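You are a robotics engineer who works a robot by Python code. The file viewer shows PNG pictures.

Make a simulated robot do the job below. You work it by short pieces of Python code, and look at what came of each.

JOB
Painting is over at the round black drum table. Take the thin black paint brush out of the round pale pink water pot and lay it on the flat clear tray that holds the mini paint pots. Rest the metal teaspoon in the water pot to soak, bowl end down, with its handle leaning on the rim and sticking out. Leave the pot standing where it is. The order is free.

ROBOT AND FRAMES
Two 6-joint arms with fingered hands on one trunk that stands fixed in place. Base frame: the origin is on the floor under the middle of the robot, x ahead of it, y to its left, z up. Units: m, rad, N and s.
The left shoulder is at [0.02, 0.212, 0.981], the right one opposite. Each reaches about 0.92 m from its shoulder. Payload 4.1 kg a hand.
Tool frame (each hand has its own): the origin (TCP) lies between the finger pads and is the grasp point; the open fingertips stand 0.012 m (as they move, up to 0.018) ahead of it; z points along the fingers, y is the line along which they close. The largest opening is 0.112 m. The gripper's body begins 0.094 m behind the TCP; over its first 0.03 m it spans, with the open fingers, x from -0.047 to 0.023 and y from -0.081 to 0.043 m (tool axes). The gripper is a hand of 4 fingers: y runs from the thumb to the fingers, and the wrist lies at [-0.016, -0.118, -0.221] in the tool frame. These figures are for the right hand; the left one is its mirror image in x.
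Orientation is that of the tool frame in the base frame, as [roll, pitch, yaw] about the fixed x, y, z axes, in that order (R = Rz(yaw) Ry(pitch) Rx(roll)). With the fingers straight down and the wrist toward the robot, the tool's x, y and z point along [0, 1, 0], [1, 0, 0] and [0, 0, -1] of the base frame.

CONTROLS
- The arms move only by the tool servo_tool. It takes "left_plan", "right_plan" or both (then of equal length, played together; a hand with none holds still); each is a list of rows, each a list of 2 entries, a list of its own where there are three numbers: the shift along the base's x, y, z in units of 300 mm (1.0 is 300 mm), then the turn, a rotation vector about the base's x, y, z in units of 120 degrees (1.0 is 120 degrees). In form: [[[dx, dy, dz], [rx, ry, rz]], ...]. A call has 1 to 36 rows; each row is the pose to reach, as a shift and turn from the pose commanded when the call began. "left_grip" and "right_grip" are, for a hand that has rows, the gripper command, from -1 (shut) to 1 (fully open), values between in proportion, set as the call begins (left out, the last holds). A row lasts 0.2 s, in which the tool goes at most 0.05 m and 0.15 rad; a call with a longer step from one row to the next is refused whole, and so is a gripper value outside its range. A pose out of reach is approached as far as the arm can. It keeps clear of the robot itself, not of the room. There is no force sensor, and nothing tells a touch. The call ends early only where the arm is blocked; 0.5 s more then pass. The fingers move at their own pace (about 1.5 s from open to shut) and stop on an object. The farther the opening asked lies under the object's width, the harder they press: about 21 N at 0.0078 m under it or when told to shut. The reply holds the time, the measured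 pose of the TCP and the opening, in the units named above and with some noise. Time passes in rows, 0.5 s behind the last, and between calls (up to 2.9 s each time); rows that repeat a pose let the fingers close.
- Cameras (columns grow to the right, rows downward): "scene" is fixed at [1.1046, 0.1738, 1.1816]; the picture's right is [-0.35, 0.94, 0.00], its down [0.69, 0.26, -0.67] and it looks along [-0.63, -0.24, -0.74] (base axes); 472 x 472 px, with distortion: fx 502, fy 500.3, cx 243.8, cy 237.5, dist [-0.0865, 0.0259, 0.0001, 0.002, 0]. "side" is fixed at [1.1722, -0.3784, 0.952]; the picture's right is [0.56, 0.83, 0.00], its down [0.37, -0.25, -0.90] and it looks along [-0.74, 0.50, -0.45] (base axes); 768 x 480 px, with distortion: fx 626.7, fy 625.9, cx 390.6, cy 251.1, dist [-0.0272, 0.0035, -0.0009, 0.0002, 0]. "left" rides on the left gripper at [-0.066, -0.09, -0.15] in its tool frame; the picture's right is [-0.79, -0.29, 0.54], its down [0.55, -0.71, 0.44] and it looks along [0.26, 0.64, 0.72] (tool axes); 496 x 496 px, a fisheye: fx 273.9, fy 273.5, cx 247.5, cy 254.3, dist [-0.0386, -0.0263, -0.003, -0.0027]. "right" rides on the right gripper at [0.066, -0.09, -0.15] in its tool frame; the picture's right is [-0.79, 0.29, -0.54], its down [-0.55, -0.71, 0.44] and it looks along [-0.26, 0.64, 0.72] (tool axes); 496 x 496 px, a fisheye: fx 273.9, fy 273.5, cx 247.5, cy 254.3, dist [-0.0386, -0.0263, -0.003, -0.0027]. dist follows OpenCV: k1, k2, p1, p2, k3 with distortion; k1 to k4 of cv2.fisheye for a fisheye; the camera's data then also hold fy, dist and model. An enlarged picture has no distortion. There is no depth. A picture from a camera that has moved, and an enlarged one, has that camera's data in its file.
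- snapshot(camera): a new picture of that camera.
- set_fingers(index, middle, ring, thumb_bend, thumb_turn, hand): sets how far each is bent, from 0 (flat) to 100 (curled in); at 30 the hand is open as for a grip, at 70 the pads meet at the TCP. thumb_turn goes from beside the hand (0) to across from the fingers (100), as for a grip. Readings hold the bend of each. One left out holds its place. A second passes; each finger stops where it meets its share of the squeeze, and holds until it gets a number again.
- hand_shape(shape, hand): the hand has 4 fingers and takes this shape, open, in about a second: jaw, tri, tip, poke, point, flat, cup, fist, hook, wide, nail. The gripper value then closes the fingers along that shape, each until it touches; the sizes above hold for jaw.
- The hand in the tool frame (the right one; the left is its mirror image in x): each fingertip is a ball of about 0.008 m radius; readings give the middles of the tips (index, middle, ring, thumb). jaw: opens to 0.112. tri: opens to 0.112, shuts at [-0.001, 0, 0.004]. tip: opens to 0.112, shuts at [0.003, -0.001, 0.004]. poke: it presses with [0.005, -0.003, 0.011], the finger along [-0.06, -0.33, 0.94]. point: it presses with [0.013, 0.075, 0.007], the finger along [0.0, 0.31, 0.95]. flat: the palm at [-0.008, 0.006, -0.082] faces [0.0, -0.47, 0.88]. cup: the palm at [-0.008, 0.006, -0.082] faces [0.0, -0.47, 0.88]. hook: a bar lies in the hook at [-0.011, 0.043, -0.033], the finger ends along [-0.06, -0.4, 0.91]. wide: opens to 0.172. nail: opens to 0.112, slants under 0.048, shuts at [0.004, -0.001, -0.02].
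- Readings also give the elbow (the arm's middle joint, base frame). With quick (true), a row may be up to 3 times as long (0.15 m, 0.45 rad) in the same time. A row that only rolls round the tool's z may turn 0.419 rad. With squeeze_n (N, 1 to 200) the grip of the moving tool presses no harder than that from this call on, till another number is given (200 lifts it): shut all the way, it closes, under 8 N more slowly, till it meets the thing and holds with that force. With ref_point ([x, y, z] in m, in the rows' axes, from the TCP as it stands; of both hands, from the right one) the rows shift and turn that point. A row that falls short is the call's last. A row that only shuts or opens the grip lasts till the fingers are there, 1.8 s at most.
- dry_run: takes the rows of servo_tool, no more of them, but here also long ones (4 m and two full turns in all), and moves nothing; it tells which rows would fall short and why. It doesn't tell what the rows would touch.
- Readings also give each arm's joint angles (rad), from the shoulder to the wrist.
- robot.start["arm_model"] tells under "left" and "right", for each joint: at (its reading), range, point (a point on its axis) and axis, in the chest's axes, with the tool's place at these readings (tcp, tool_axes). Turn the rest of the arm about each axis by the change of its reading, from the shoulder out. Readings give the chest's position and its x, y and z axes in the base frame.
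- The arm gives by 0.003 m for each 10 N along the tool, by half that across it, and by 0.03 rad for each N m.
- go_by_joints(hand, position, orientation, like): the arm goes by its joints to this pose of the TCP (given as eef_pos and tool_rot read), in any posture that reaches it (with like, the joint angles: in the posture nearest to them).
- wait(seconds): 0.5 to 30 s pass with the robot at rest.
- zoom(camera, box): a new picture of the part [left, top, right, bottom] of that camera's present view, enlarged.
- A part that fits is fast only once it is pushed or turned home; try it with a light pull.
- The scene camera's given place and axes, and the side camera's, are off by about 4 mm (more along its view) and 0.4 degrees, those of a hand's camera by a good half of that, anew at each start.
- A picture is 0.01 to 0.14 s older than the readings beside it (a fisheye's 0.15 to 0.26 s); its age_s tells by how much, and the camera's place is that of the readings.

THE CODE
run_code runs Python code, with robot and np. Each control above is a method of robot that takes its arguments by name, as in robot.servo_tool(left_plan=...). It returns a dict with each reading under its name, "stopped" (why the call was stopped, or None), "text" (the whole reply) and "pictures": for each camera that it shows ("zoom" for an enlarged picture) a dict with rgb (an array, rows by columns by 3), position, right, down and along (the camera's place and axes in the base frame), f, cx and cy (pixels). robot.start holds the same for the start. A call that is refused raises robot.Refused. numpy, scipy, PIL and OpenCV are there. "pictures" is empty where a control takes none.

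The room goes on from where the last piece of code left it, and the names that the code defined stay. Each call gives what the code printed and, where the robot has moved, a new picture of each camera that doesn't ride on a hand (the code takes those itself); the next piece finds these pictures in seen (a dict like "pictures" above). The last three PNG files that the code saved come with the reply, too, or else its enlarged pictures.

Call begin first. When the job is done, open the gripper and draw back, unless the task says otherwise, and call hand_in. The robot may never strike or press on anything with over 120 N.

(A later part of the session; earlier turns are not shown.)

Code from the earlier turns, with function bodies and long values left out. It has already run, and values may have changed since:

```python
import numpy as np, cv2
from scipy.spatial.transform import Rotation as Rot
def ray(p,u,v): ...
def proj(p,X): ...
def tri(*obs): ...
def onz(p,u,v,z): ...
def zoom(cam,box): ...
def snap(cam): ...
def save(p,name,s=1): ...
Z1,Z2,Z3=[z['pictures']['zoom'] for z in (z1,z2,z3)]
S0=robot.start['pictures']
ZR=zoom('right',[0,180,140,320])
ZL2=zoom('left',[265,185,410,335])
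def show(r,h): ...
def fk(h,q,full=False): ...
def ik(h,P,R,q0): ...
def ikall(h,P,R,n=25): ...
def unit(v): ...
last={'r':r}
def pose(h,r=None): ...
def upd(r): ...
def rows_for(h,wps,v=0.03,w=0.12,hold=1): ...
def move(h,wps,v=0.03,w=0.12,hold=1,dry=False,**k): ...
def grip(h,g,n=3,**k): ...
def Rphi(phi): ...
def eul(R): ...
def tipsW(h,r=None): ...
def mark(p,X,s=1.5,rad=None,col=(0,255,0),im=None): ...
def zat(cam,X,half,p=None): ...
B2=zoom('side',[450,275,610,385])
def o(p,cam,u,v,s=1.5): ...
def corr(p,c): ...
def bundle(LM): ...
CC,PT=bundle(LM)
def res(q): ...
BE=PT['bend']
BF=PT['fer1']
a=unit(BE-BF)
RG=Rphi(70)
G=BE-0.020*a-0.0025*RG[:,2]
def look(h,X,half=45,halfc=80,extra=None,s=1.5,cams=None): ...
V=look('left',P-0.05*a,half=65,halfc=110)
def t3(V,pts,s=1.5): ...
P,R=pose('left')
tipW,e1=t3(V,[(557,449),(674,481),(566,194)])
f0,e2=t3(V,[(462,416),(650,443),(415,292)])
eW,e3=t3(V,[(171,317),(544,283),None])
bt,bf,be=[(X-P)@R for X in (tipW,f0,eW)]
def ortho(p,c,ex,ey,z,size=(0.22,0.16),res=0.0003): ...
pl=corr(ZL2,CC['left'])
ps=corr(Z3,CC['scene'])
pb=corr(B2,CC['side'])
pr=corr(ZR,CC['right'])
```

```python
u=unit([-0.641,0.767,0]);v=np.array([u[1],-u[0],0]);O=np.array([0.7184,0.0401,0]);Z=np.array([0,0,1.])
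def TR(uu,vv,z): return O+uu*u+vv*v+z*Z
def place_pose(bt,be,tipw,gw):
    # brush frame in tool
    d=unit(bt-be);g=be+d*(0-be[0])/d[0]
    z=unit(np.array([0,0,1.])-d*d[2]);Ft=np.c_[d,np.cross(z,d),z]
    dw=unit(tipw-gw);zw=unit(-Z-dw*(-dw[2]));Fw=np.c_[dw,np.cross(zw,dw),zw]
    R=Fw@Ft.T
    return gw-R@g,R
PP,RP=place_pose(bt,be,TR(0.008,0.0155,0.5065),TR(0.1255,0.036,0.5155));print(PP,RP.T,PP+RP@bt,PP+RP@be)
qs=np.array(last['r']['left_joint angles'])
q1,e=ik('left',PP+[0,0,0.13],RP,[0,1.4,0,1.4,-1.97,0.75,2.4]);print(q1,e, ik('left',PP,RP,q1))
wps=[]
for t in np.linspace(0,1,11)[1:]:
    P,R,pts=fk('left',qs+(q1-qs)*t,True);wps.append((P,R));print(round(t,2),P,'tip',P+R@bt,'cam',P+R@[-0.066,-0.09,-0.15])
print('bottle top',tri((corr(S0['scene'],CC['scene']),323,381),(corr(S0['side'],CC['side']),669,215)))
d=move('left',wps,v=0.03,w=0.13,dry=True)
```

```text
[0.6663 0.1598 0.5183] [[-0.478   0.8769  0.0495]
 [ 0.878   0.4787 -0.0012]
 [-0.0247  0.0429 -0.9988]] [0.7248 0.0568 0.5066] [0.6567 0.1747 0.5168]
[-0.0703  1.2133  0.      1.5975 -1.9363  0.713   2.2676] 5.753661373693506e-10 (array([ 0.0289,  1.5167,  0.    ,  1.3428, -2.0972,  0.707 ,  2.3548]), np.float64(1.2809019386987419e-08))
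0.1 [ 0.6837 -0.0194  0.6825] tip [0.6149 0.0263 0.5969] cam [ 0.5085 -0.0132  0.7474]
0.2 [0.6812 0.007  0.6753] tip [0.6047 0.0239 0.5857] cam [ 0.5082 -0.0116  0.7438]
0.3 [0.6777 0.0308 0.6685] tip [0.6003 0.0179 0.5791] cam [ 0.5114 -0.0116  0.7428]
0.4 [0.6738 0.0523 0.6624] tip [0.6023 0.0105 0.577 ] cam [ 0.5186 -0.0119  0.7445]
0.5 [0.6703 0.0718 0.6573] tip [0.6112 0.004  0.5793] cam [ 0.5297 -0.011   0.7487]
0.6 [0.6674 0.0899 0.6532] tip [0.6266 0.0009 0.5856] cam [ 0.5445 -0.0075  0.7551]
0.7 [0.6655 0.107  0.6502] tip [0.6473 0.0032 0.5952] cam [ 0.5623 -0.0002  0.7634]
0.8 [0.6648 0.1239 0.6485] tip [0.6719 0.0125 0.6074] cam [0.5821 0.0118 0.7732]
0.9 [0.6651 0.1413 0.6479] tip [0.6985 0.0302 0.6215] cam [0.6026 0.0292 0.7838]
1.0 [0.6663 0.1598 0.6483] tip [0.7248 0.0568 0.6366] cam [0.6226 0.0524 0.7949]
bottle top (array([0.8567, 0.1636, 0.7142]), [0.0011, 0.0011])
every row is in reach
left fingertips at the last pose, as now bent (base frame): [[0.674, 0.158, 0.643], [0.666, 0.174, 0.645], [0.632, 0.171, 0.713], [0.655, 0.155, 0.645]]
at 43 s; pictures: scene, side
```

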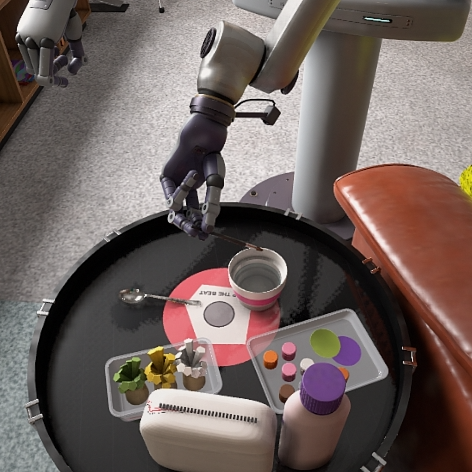

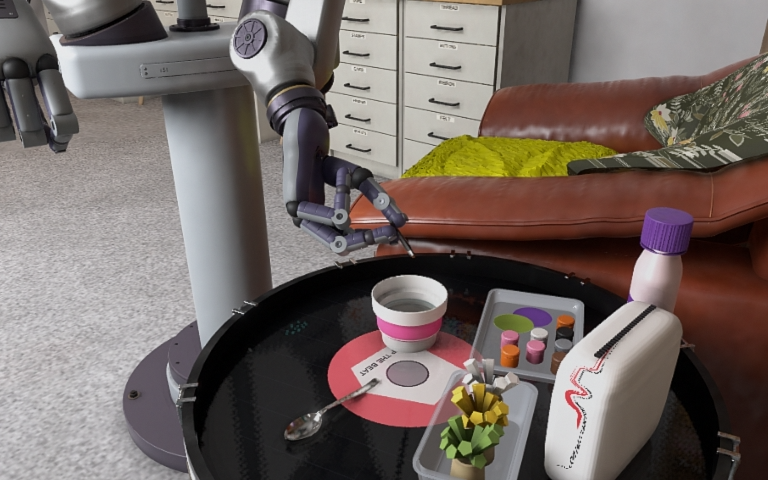

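```python
wps2=[(P+[0,0,0.035*np.sin(np.pi*(i+1)/10)**0.7 if i<9 else 0],R) for i,(P,R) in enumerate(wps)]
move('left',wps2,v=0.03,w=0.13,hold=2)
move('left',[(PP+[0,0,0.04],RP)],v=0.015,hold=3)
P,R=pose('left')
V=look('left',P+R@[-0.05,0,0.01],half=65,halfc=120,extra=[P+R@bt,P+R@bf,P+R@be,PP+RP@bt,PP+RP@be])
```

```text
left pos [0.6657 0.1619 0.6478] rot [-3.139 -0.053  2.077] w 0.0022 tri bend [70.0, 70.0, 100.0, 68.0, 100.0] stopped None
   tips [[-0.0073, 0.0079, 0.0052], [0.011, 0.0069, 0.0044], [0.0276, -0.0238, -0.0625], [-0.0002, -0.0108, 0.003]] q [-0.07, 1.216, 0.0, 1.593, -1.927, 0.717, 2.262]
   err [-0.0006  0.0021 -0.0005] [0.0024 0.0029 0.0072]
left pos [0.6659 0.1577 0.5581] rot [-3.138 -0.047  2.068] w 0.0022 tri bend [70.0, 70.0, 100.0, 68.0, 100.0] stopped None
   tips [[-0.0073, 0.0079, 0.0052], [0.011, 0.0069, 0.0044], [0.0276, -0.0238, -0.0625], [-0.0002, -0.0108, 0.003]] q [-0.002, 1.421, 0.0, 1.436, -2.063, 0.709, 2.344]
   err [-0.0004 -0.0021 -0.0002] [-0.0033  0.0009 -0.0018]
at 49 s; pictures: scene, side, a.png, b.png, c.png
```

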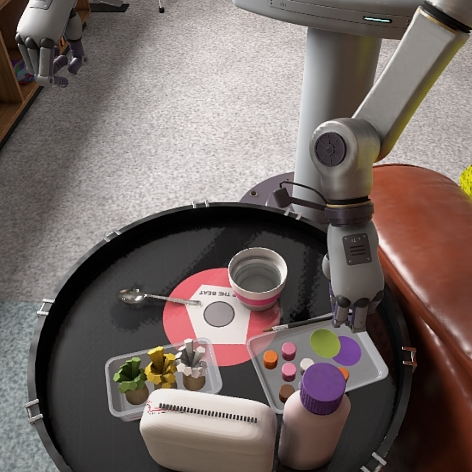

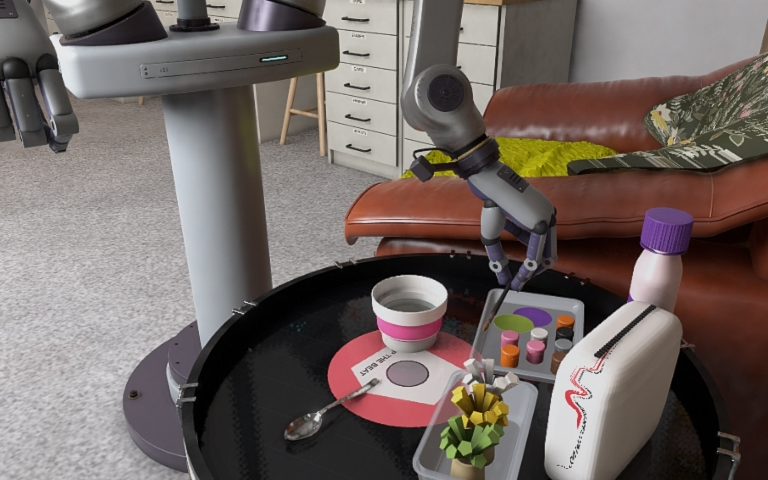

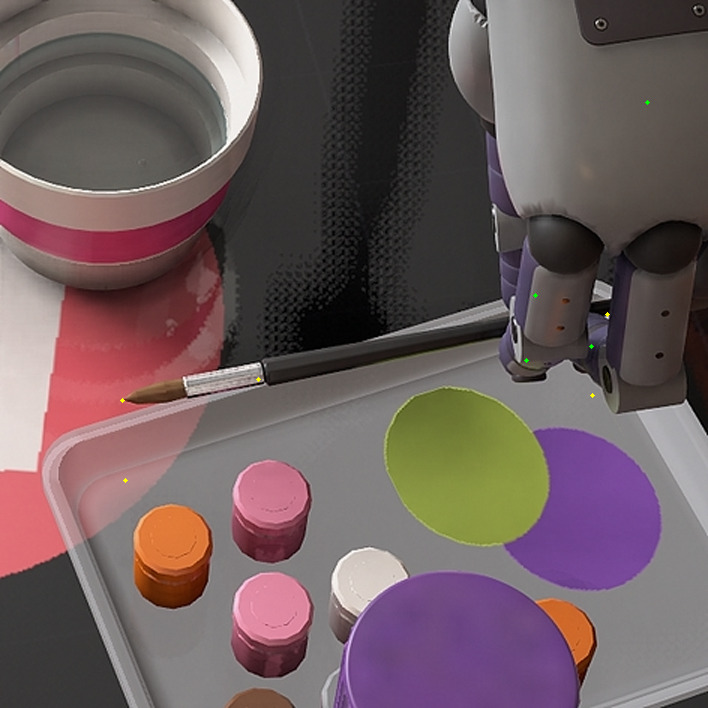

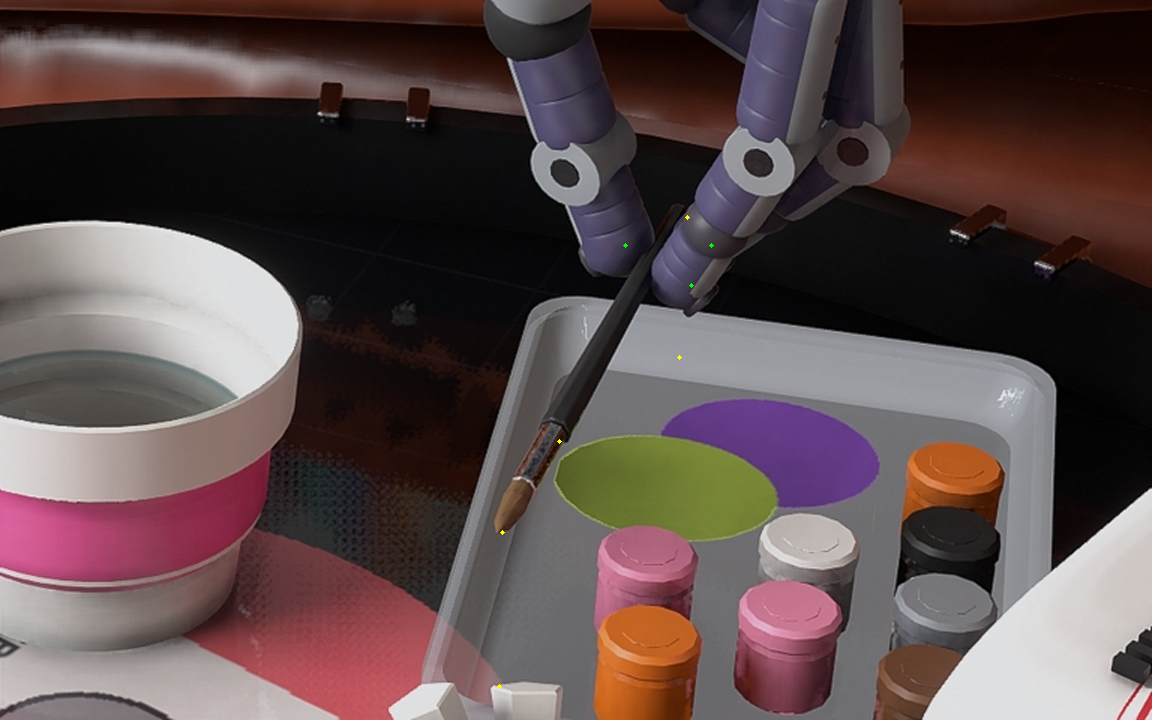

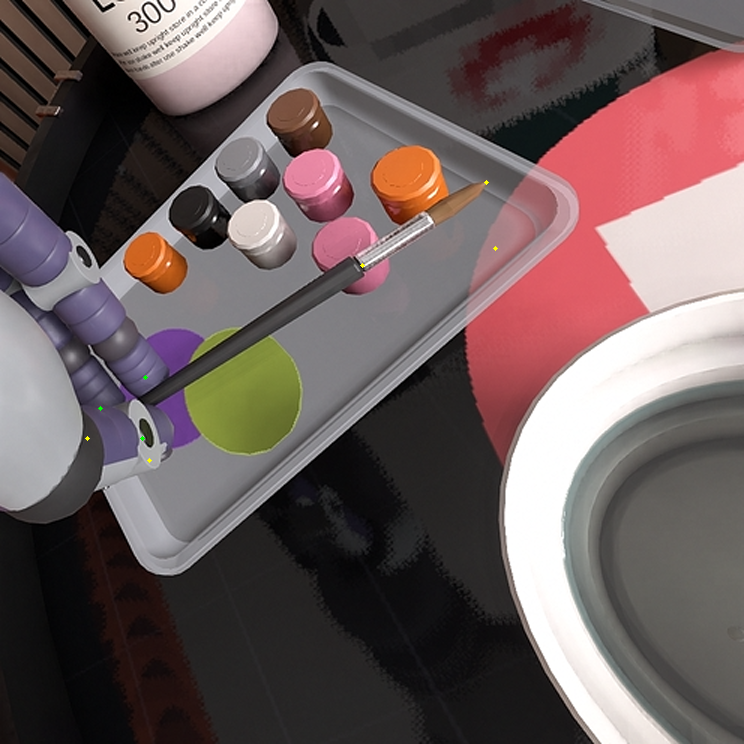

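```python
PP2=PP+0.0015*v
move('left',[(PP2+[0,0,0.02],RP),(PP2+[0,0,0.005],RP)],v=0.008,hold=3)
P,R=pose('left')
V=look('left',P+R@[-0.05,0,0.0],half=55,halfc=110,extra=[P+R@bt,P+R@bf,P+R@be])
```

```text
left pos [0.6669 0.1617 0.5238] rot [ 3.138 -0.047  2.066] w 0.0022 tri bend [70.0, 70.0, 100.0, 68.0, 100.0] stopped None
   tips [[-0.0073, 0.0079, 0.0052], [0.011, 0.0069, 0.0044], [0.0276, -0.0238, -0.0625], [-0.0002, -0.0108, 0.003]] q [0.033, 1.506, 0.0, 1.354, -2.112, 0.707, 2.363]
   err [-0.0006  0.001   0.0005] [ 0.0001 -0.0054 -0.0041]
at 51 s; pictures: scene, side, a.png, b.png, c.png
```

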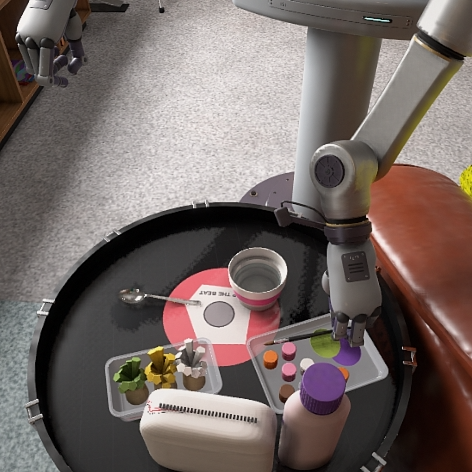

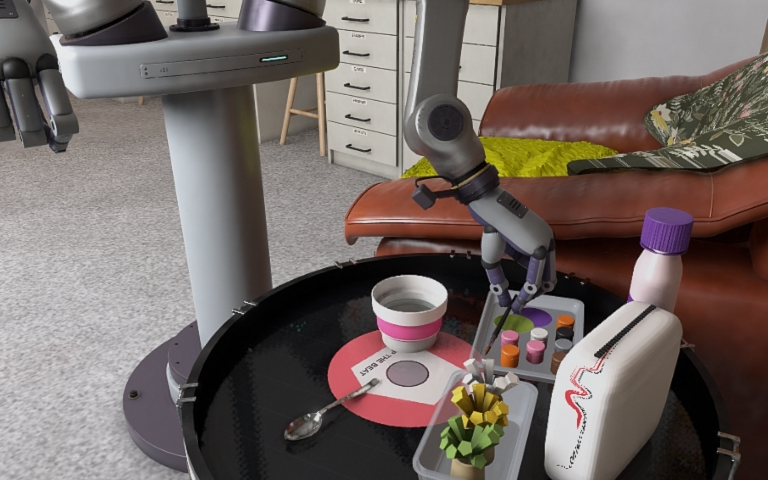

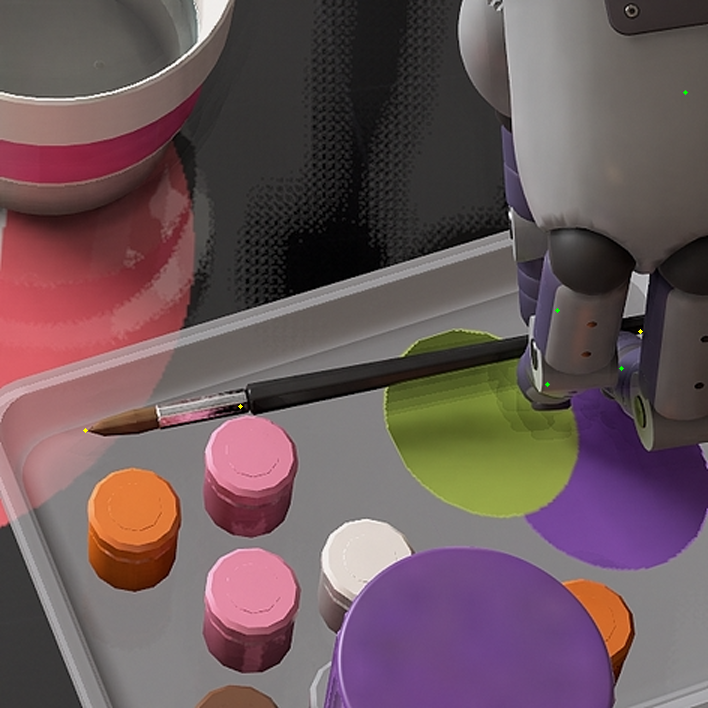

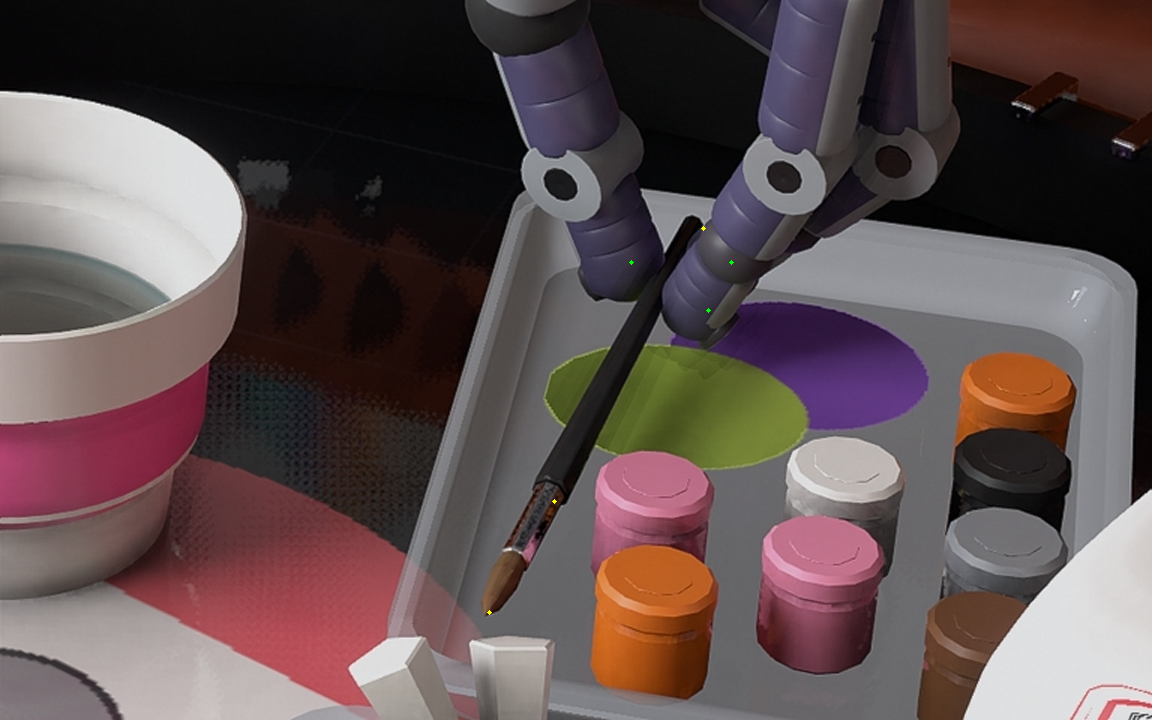

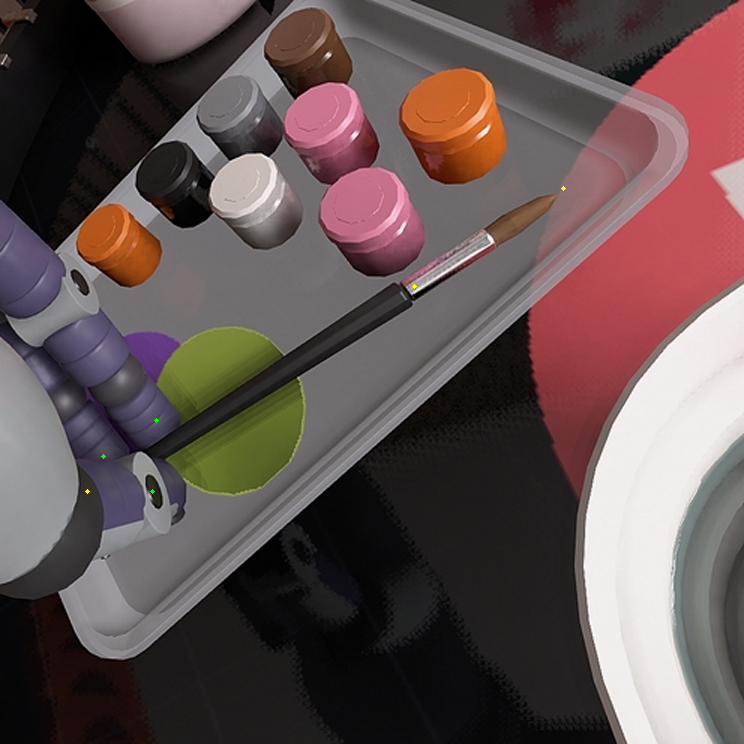

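```python
P,R=pose('left')
move('left',[(P+[0,0,-0.0062],None)],v=0.003,hold=2)
grip('left',-0.8,5)
P,R=pose('left')
V=look('left',P+R@[-0.05,0,0.0],half=55,halfc=110)
```

```text
left pos [0.6675 0.1623 0.5179] rot [ 3.138 -0.047  2.066] w 0.0018 tri bend [70.0, 70.0, 100.0, 68.0, 100.0] stopped None
   tips [[-0.0073, 0.0079, 0.0052], [0.011, 0.0069, 0.0044], [0.0276, -0.0238, -0.0625], [-0.0002, -0.0108, 0.003]] q [0.037, 1.52, 0.0, 1.335, -2.114, 0.705, 2.36]
   err [0.0006 0.0006 0.0003] None
left pos [0.6674 0.1621 0.5179] rot [ 3.138 -0.047  2.066] w 0.0108 tri bend [65.0, 66.0, 94.0, 66.0, 100.0] stopped None
   tips [[-0.0073, 0.0149, 0.0044], [0.0108, 0.0128, 0.0036], [0.0273, -0.0212, -0.0458], [0.0002, -0.0154, 0.003]] q [0.037, 1.52, 0.0, 1.335, -2.114, 0.705, 2.36]
at 54 s; pictures: scene, side, a.png, b.png, c.png
```

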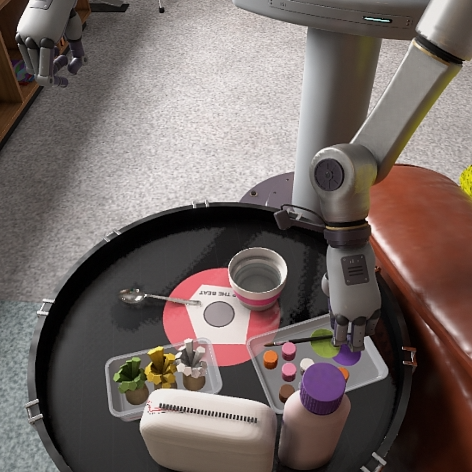

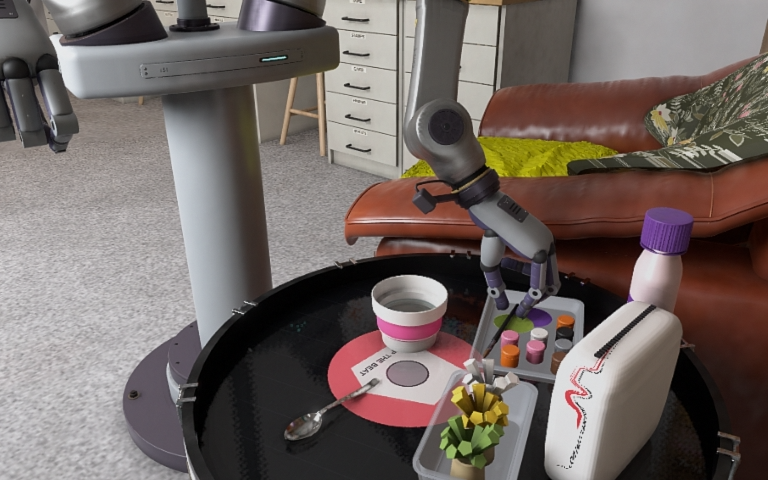

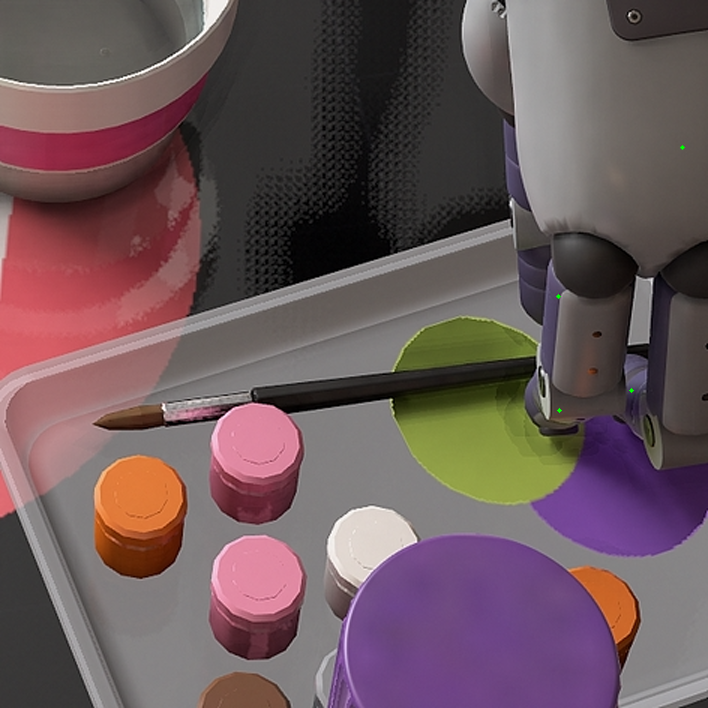

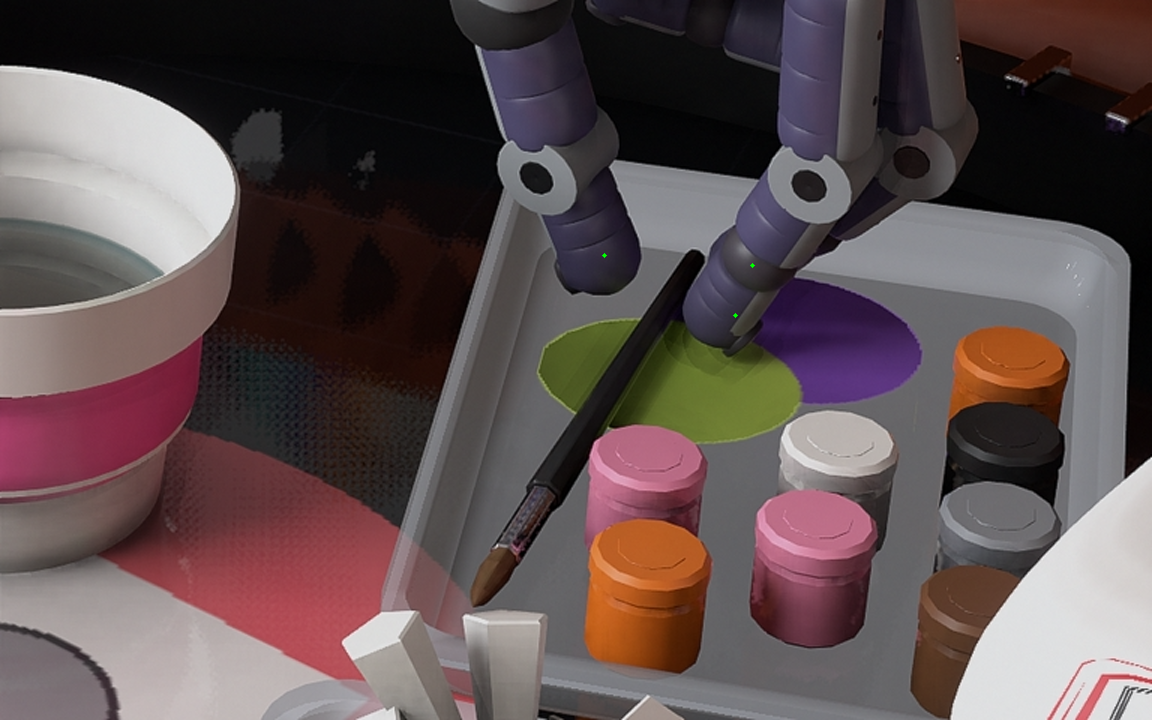

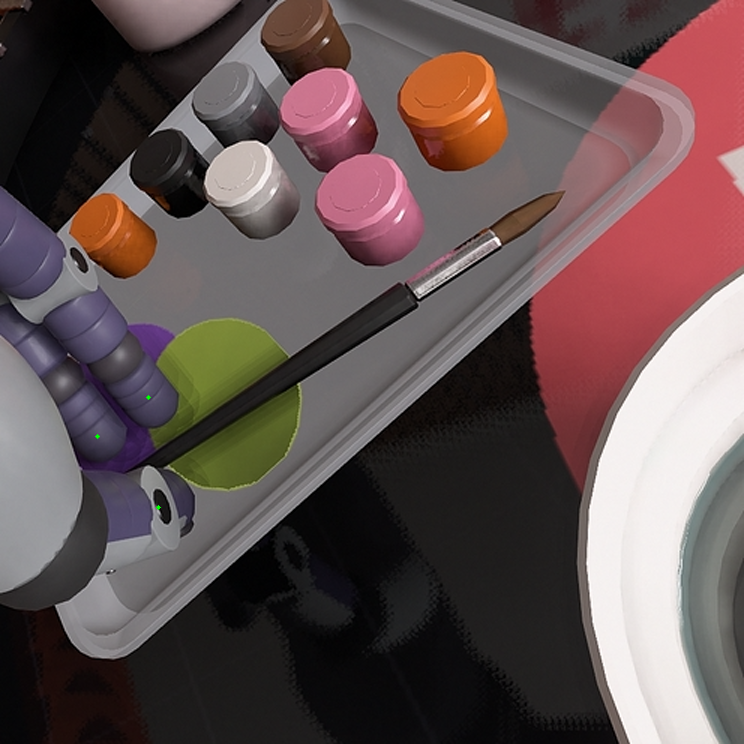

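```python
P,R=pose('left')
Rdown=np.array([[0,1,0],[1,0,0],[0,0,-1.]]).T
def Ryaw(d): return Rot.from_euler('z',d,degrees=True).as_matrix()@Rdown
move('left',[(P+[0,0,0.03],None)],v=0.008,hold=0)
move('left',[(P+[0,0,0.14],None),([0.62,0.23,0.72],Ryaw(-10))],v=0.03,hold=3)
LS=zat('left',[0.69,-0.11,0.505],50)
SS=zoom('scene',[115,255,205,345]);DS=zoom('side',[265,365,395,446])
save(LS,'a.png',1.5);save(SS,'b.png',1.5);save(DS,'c.png',1.5)
```

```text
left pos [0.6672 0.1609 0.5474] rot [ 3.138 -0.047  2.066] w 0.0108 tri bend [65.0, 66.0, 94.0, 66.0, 100.0] stopped None
   tips [[-0.0073, 0.0149, 0.0044], [0.0108, 0.0128, 0.0036], [0.0273, -0.0212, -0.0458], [0.0002, -0.0154, 0.003]] q [0.016, 1.445, 0.0, 1.415, -2.094, 0.712, 2.361]
   err [-0.0002 -0.0012 -0.0005] None
left pos [0.62   0.2295 0.7216] rot [-3.122 -0.01   1.405] w 0.0108 tri bend [65.0, 66.0, 94.0, 66.0, 100.0] stopped None
   tips [[-0.0073, 0.0149, 0.0044], [0.0108, 0.0128, 0.0036], [0.0273, -0.0212, -0.0458], [0.0002, -0.0154, 0.003]] q [0.243, 0.888, 0.0, 1.766, -2.859, 0.176, 2.321]
   err [ 0.     -0.0005  0.0016] [0.0132 0.0176 0.0088]
at 58 s; pictures: scene, side, a.png, b.png, c.png
```

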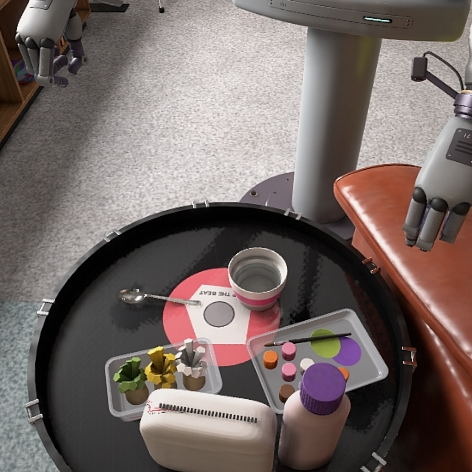

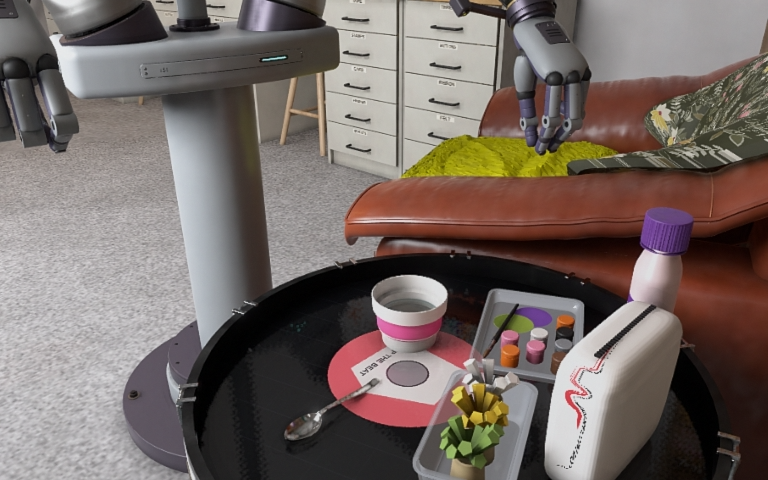

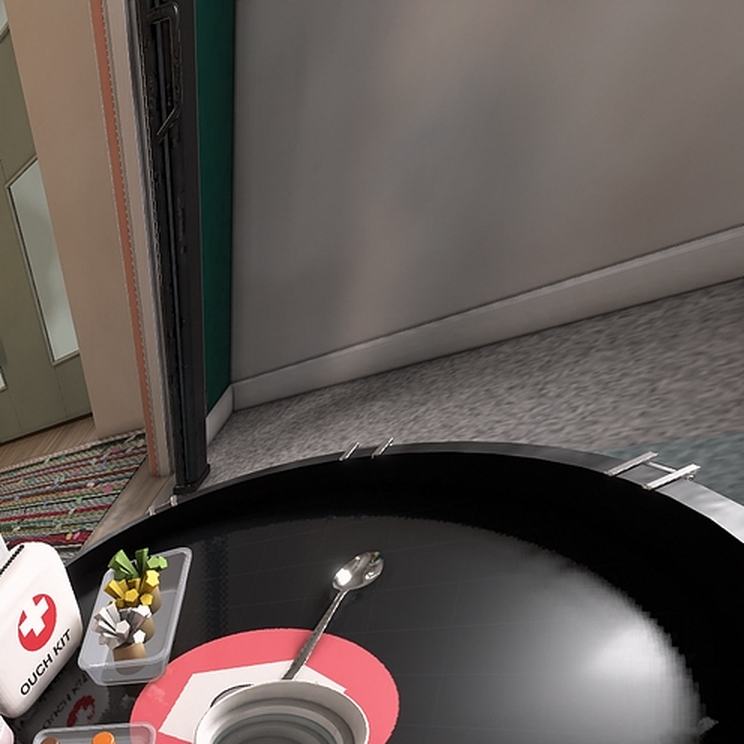

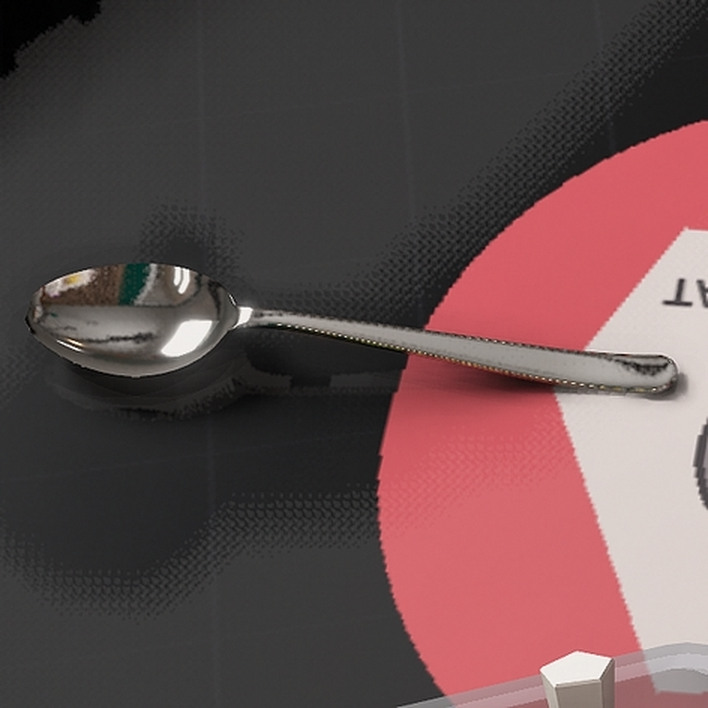

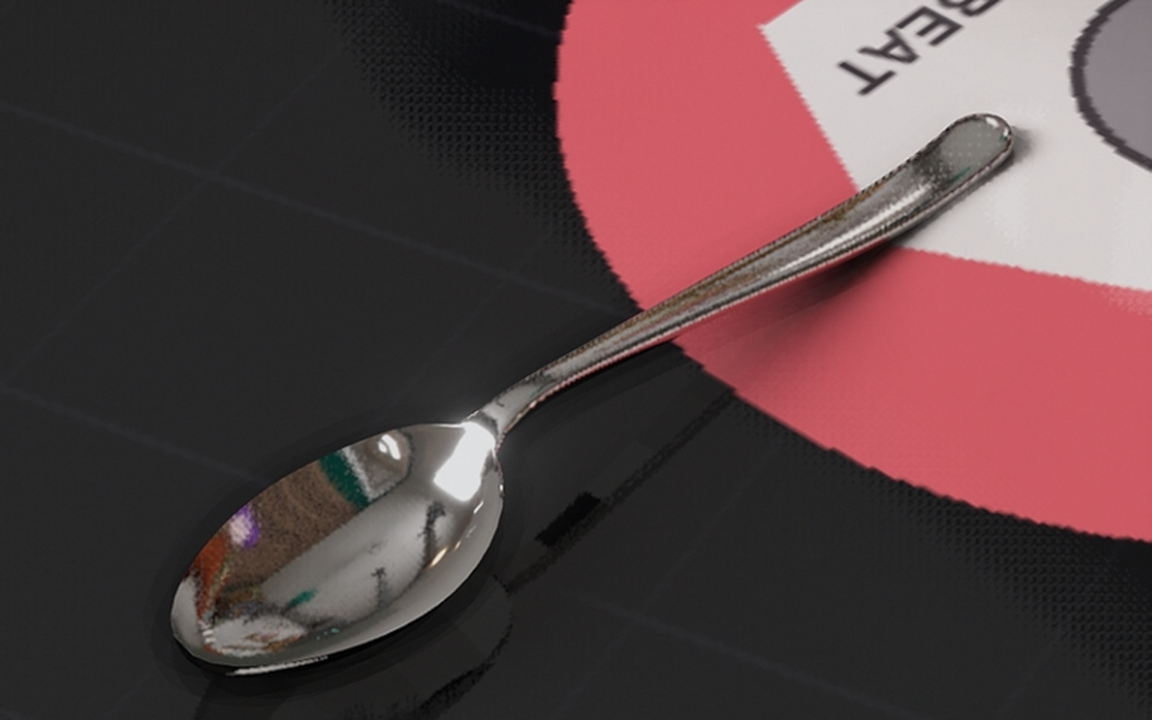

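```python
ss=corr(SS,CC['scene']);ds=corr(DS,CC['side'])
sc=np.array([(678,376),(640,373),(600,371),(550,366),(500,357),(450,347),(400,338),(350,329),(300,321),(250,317)],float)
sd=np.array([(1020,106),(1003,120),(975,145),(940,172),(900,203),(850,230),(800,254),(750,277),(700,302),(650,327),(600,353),(550,380),(510,408),(485,425),(460,445)],float)
sdd=np.vstack([np.linspace(sd[i],sd[i+1],25) for i in range(len(sd)-1)])
CL=[]
for uv in sc:
    c=[t3([ss,ds],[uv,w]) for w in sdd];k=np.argmin([x[1][0] for x in c]);CL.append(c[k][0]);print(c[k],np.linalg.norm(c[k][0]-CL[0]).round(4))
CL=np.array(CL)
STIP=t3([ss,ds],[(26,320),(190,655)]);print('tip',STIP)
for x0,y0,y1,k in ((640,354,392,1),(550,347,384,3),(450,332,361,5)):
    print('w',np.linalg.norm(onz(ss,x0/1.5,y0/1.5,CL[k][2])-onz(ss,x0/1.5,y1/1.5,CL[k][2])))
print('bowl w',np.linalg.norm(onz(ss,140/1.5,263/1.5,.51)-onz(ss,130/1.5,376/1.5,.51)))
s0=corr(S0['scene'],CC['scene']);d0=corr(S0['side'],CC['side'])
print('plant tray near corners',tri((s0,104,362),(d0,415,466)),tri((s0,210,338),(d0,452,372)))
print('plants',tri((s0,192,352),(d0,490,372)),tri((s0,160,360),(d0,480,400)),tri((s0,128,370),(d0,468,432)))
```

```text
(array([ 0.6838, -0.0631,  0.505 ]), [0.0001, 0.0001]) 0.0
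(array([ 0.6832, -0.0726,  0.5004]), [0.0, 0.0]) 0.0105
(array([ 0.6852, -0.0811,  0.4995]), [0.0, 0.0]) 0.0188
(array([ 0.6893, -0.0907,  0.502 ]), [0.0, 0.0]) 0.0283
(array([ 0.6923, -0.1008,  0.5041]), [0.0, 0.0]) 0.0386
(array([ 0.6949, -0.1111,  0.5061]), [0.0, 0.0]) 0.0492
(array([ 0.6977, -0.1213,  0.508 ]), [0.0, 0.0]) 0.0599
(array([ 0.7004, -0.1315,  0.5097]), [0.0, 0.0]) 0.0705
(array([ 0.7034, -0.1416,  0.5114]), [0.0, 0.0]) 0.0812
(array([ 0.7067, -0.1516,  0.5123]), [0.0, 0.0]) 0.0917
tip (array([ 0.7214, -0.198 ,  0.5093]), [0.0011, 0.0011])
w 0.009847746371828519
w 0.009608188459814374
w 0.007557454664541195
bowl w 0.029583095859560368
plant tray near corners (array([ 0.8522, -0.136 ,  0.5482]), [0.0009, 0.0009]) (array([ 0.7543, -0.0153,  0.5354]), [0.0013, 0.0013])
plants (array([ 0.8083, -0.0167,  0.5734]), [0.0026, 0.0026]) (array([ 0.8347, -0.0525,  0.5727]), [0.0024, 0.0024]) (array([ 0.8612, -0.0876,  0.5703]), [0.0008, 0.0008])
at 58 s; pictures: none, as the robot has not moved
```

```python
SE=np.array([0.6815,-0.0640,0.503]);sdir=unit([0.7214-0.6815,-0.198+0.064,0])
GS=SE+0.036*sdir;GS[2]=0.4997;print(GS,np.degrees(np.arctan2(sdir[0],-sdir[1])))
RS=Ryaw(10)
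mid_t=np.array([0.0042,-0.001,-0.0115])
PS=GS-RS@mid_t;print(PS)
qr=np.array(last['r']['right_joint angles']);print(ik('right',PS,RS,[0,1.4,0,1,1.5,-0.5,-1.7]))
wp=[([0.64,-0.16,0.70],RS),(PS+[0,0,0.12],RS),(PS+[0,0,0.03],RS)]
d=move('right',wp,dry=True)
if 'every row is in reach' in d['text']:
    move('right',wp,v=0.025,hold=3)
    V=look('right',GS+[0,0,0.02],half=50,halfc=80,extra=[GS+[0,0,0.0035],SE,STIP[0]])
```

```text
[ 0.6918 -0.0985  0.4997] 16.581489149711057
[ 0.6935 -0.1025  0.4882]
(array([ 0.1269,  1.669 ,  0.    ,  0.7038,  2.3993, -0.1471, -2.8556]), np.float64(2.3436238157157697e-09))
every row is in reach
right fingertips at the last pose, as now bent (base frame): [[0.709, -0.09, 0.537], [0.679, -0.114, 0.553], [0.676, -0.131, 0.563], [0.672, -0.103, 0.538]]
right pos [ 0.6906 -0.1009  0.5182] rot [ 3.141 -0.002  1.744] w 0.0224 nail bend [73.0, 91.0, 94.0, 50.0, 100.0] stopped None
   tips [[0.0077, 0.0178, -0.0192], [-0.0105, -0.015, -0.0348], [-0.0267, -0.0214, -0.0445], [0.0004, -0.0201, -0.0199]] q [0.094, 1.581, 0.0, 0.805, 2.255, -0.154, -2.683]
   err [-0.0029  0.0016  0.    ] [ 0.0021 -0.0002 -0.0013]
at 62 s; pictures: scene, side, a.png, b.png, c.png
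```

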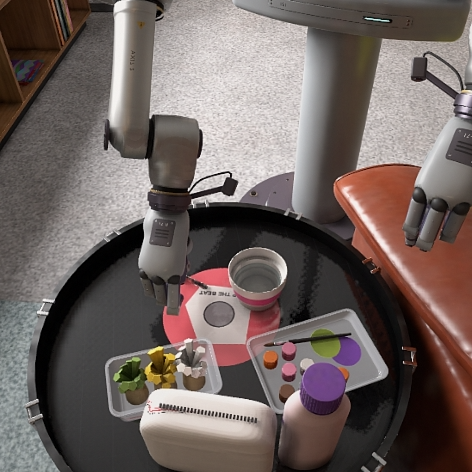

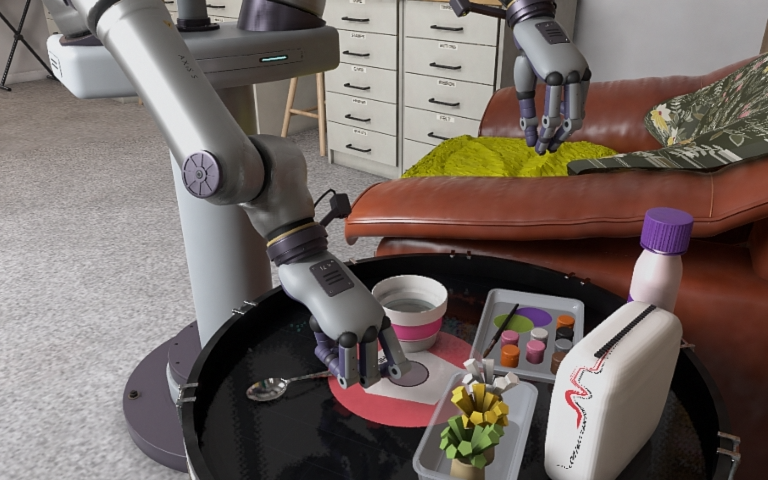

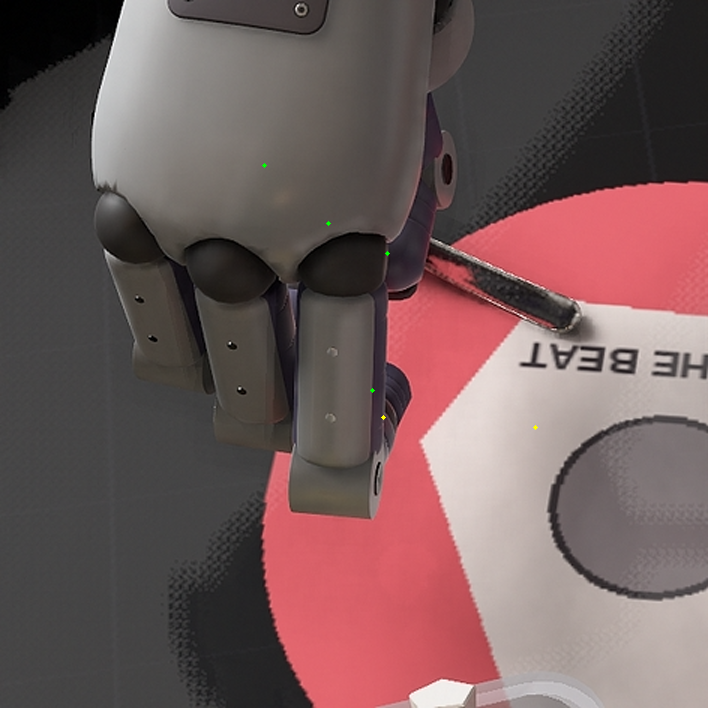

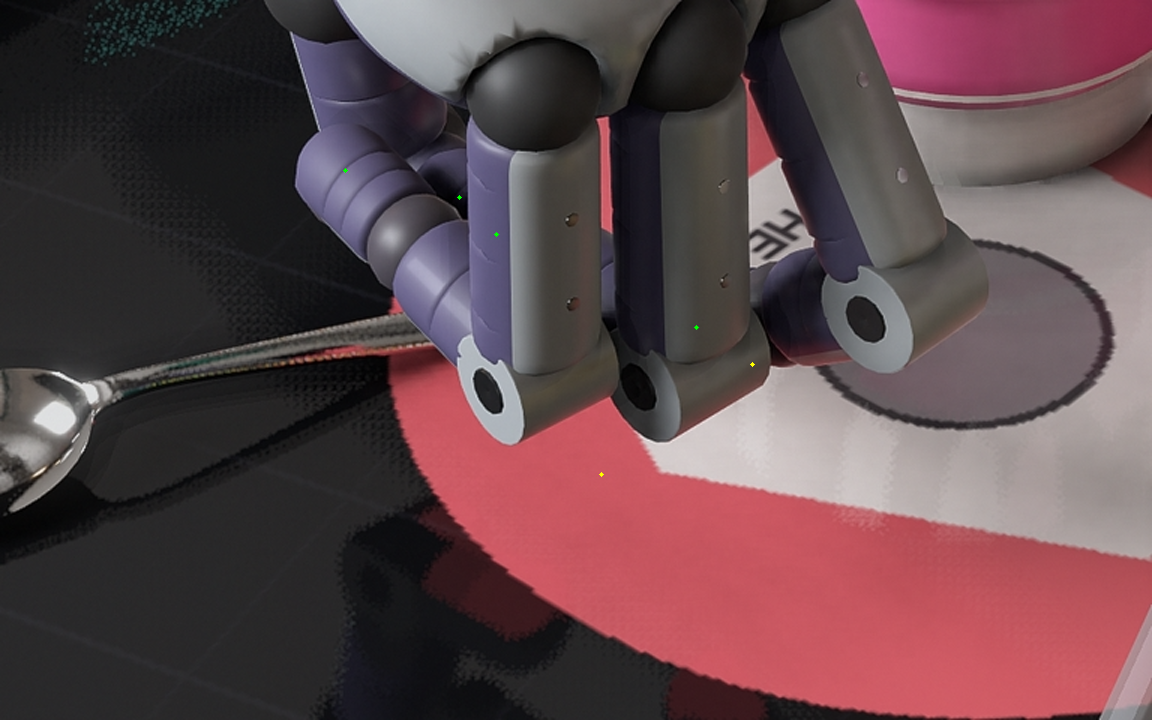

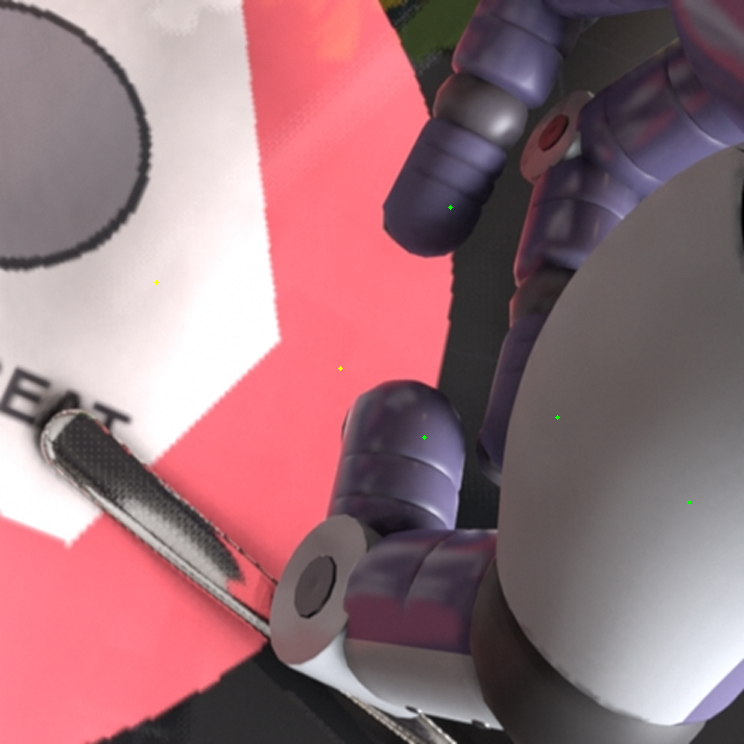

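```python
print(last['r']['text'])
P,R=pose('right')
move('right',[(P+[0,0,0.06],None),(P+[-0.03,-0.02,0.17],None)],v=0.02,hold=3)
n1=snap('scene');n2=snap('side')
SS=zoom('scene',[115,215,225,325]);DS=zoom('side',[230,320,400,426])
RS_=zat('right',[0.66,-0.12,0.50],70)
save(SS,'a.png',1.5);save(DS,'b.png',1.5);save(RS_,'c.png',1.5)
```

```text
t: 62.1
left_eef_pos: [0.62, 0.2294, 0.7215]
left_tool_rot: [-3.122, -0.01, 1.405]
left_grip_width: 0.0108
left_shape: tri
left_bend: [65.0, 66.0, 94.0, 66.0, 100.0]
left_fingertips: [[-0.0073, 0.0149, 0.0044], [0.0108, 0.0128, 0.0036], [0.0273, -0.0212, -0.0458], [0.0002, -0.0154, 0.003]]
left_joint angles: [0.243, 0.888, 0.0, 1.766, -2.859, 0.178, 2.321]
left_elbow: [0.3221, 0.3534, 1.147]
right_eef_pos: [0.6906, -0.1009, 0.5182]
right_tool_rot: [3.141, -0.002, 1.744]
right_grip_width: 0.0224
right_shape: nail
right_bend: [73.0, 91.0, 94.0, 50.0, 100.0]
right_fingertips: [[0.0077, 0.0178, -0.0192], [-0.0105, -0.015, -0.0348], [-0.0267, -0.0214, -0.0445], [0.0004, -0.0201, -0.0199]]
right_joint angles: [0.094, 1.581, 0.0, 0.805, 2.255, -0.154, -2.683]
right_elbow: [0.3913, -0.2312, 0.9307]
right joints allow a turn about the tool's z of: [0.0, 0.0]
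chest position: [0.0008, 0.0005, 0.9798]
chest axes: [[1.0, 0.0, 0.0], [0.0, 1.0, 0.0], [0.0, 0.0, 1.0]]
right pos [ 0.6629 -0.1218  0.6881] rot [3.141 0.    1.744] w 0.0224 nail bend [73.0, 91.0, 94.0, 50.0, 100.0] stopped None
   tips [[0.0077, 0.0178, -0.0192], [-0.0105, -0.015, -0.0348], [-0.0267, -0.0214, -0.0445], [0.0004, -0.0201, -0.0199]] q [0.009, 1.11, 0.0, 1.281, 2.094, -0.197, -2.457]
   err [ 0.0023 -0.0009 -0.0001] None
at 65 s; pictures: scene, side, a.png, b.png, c.png
```

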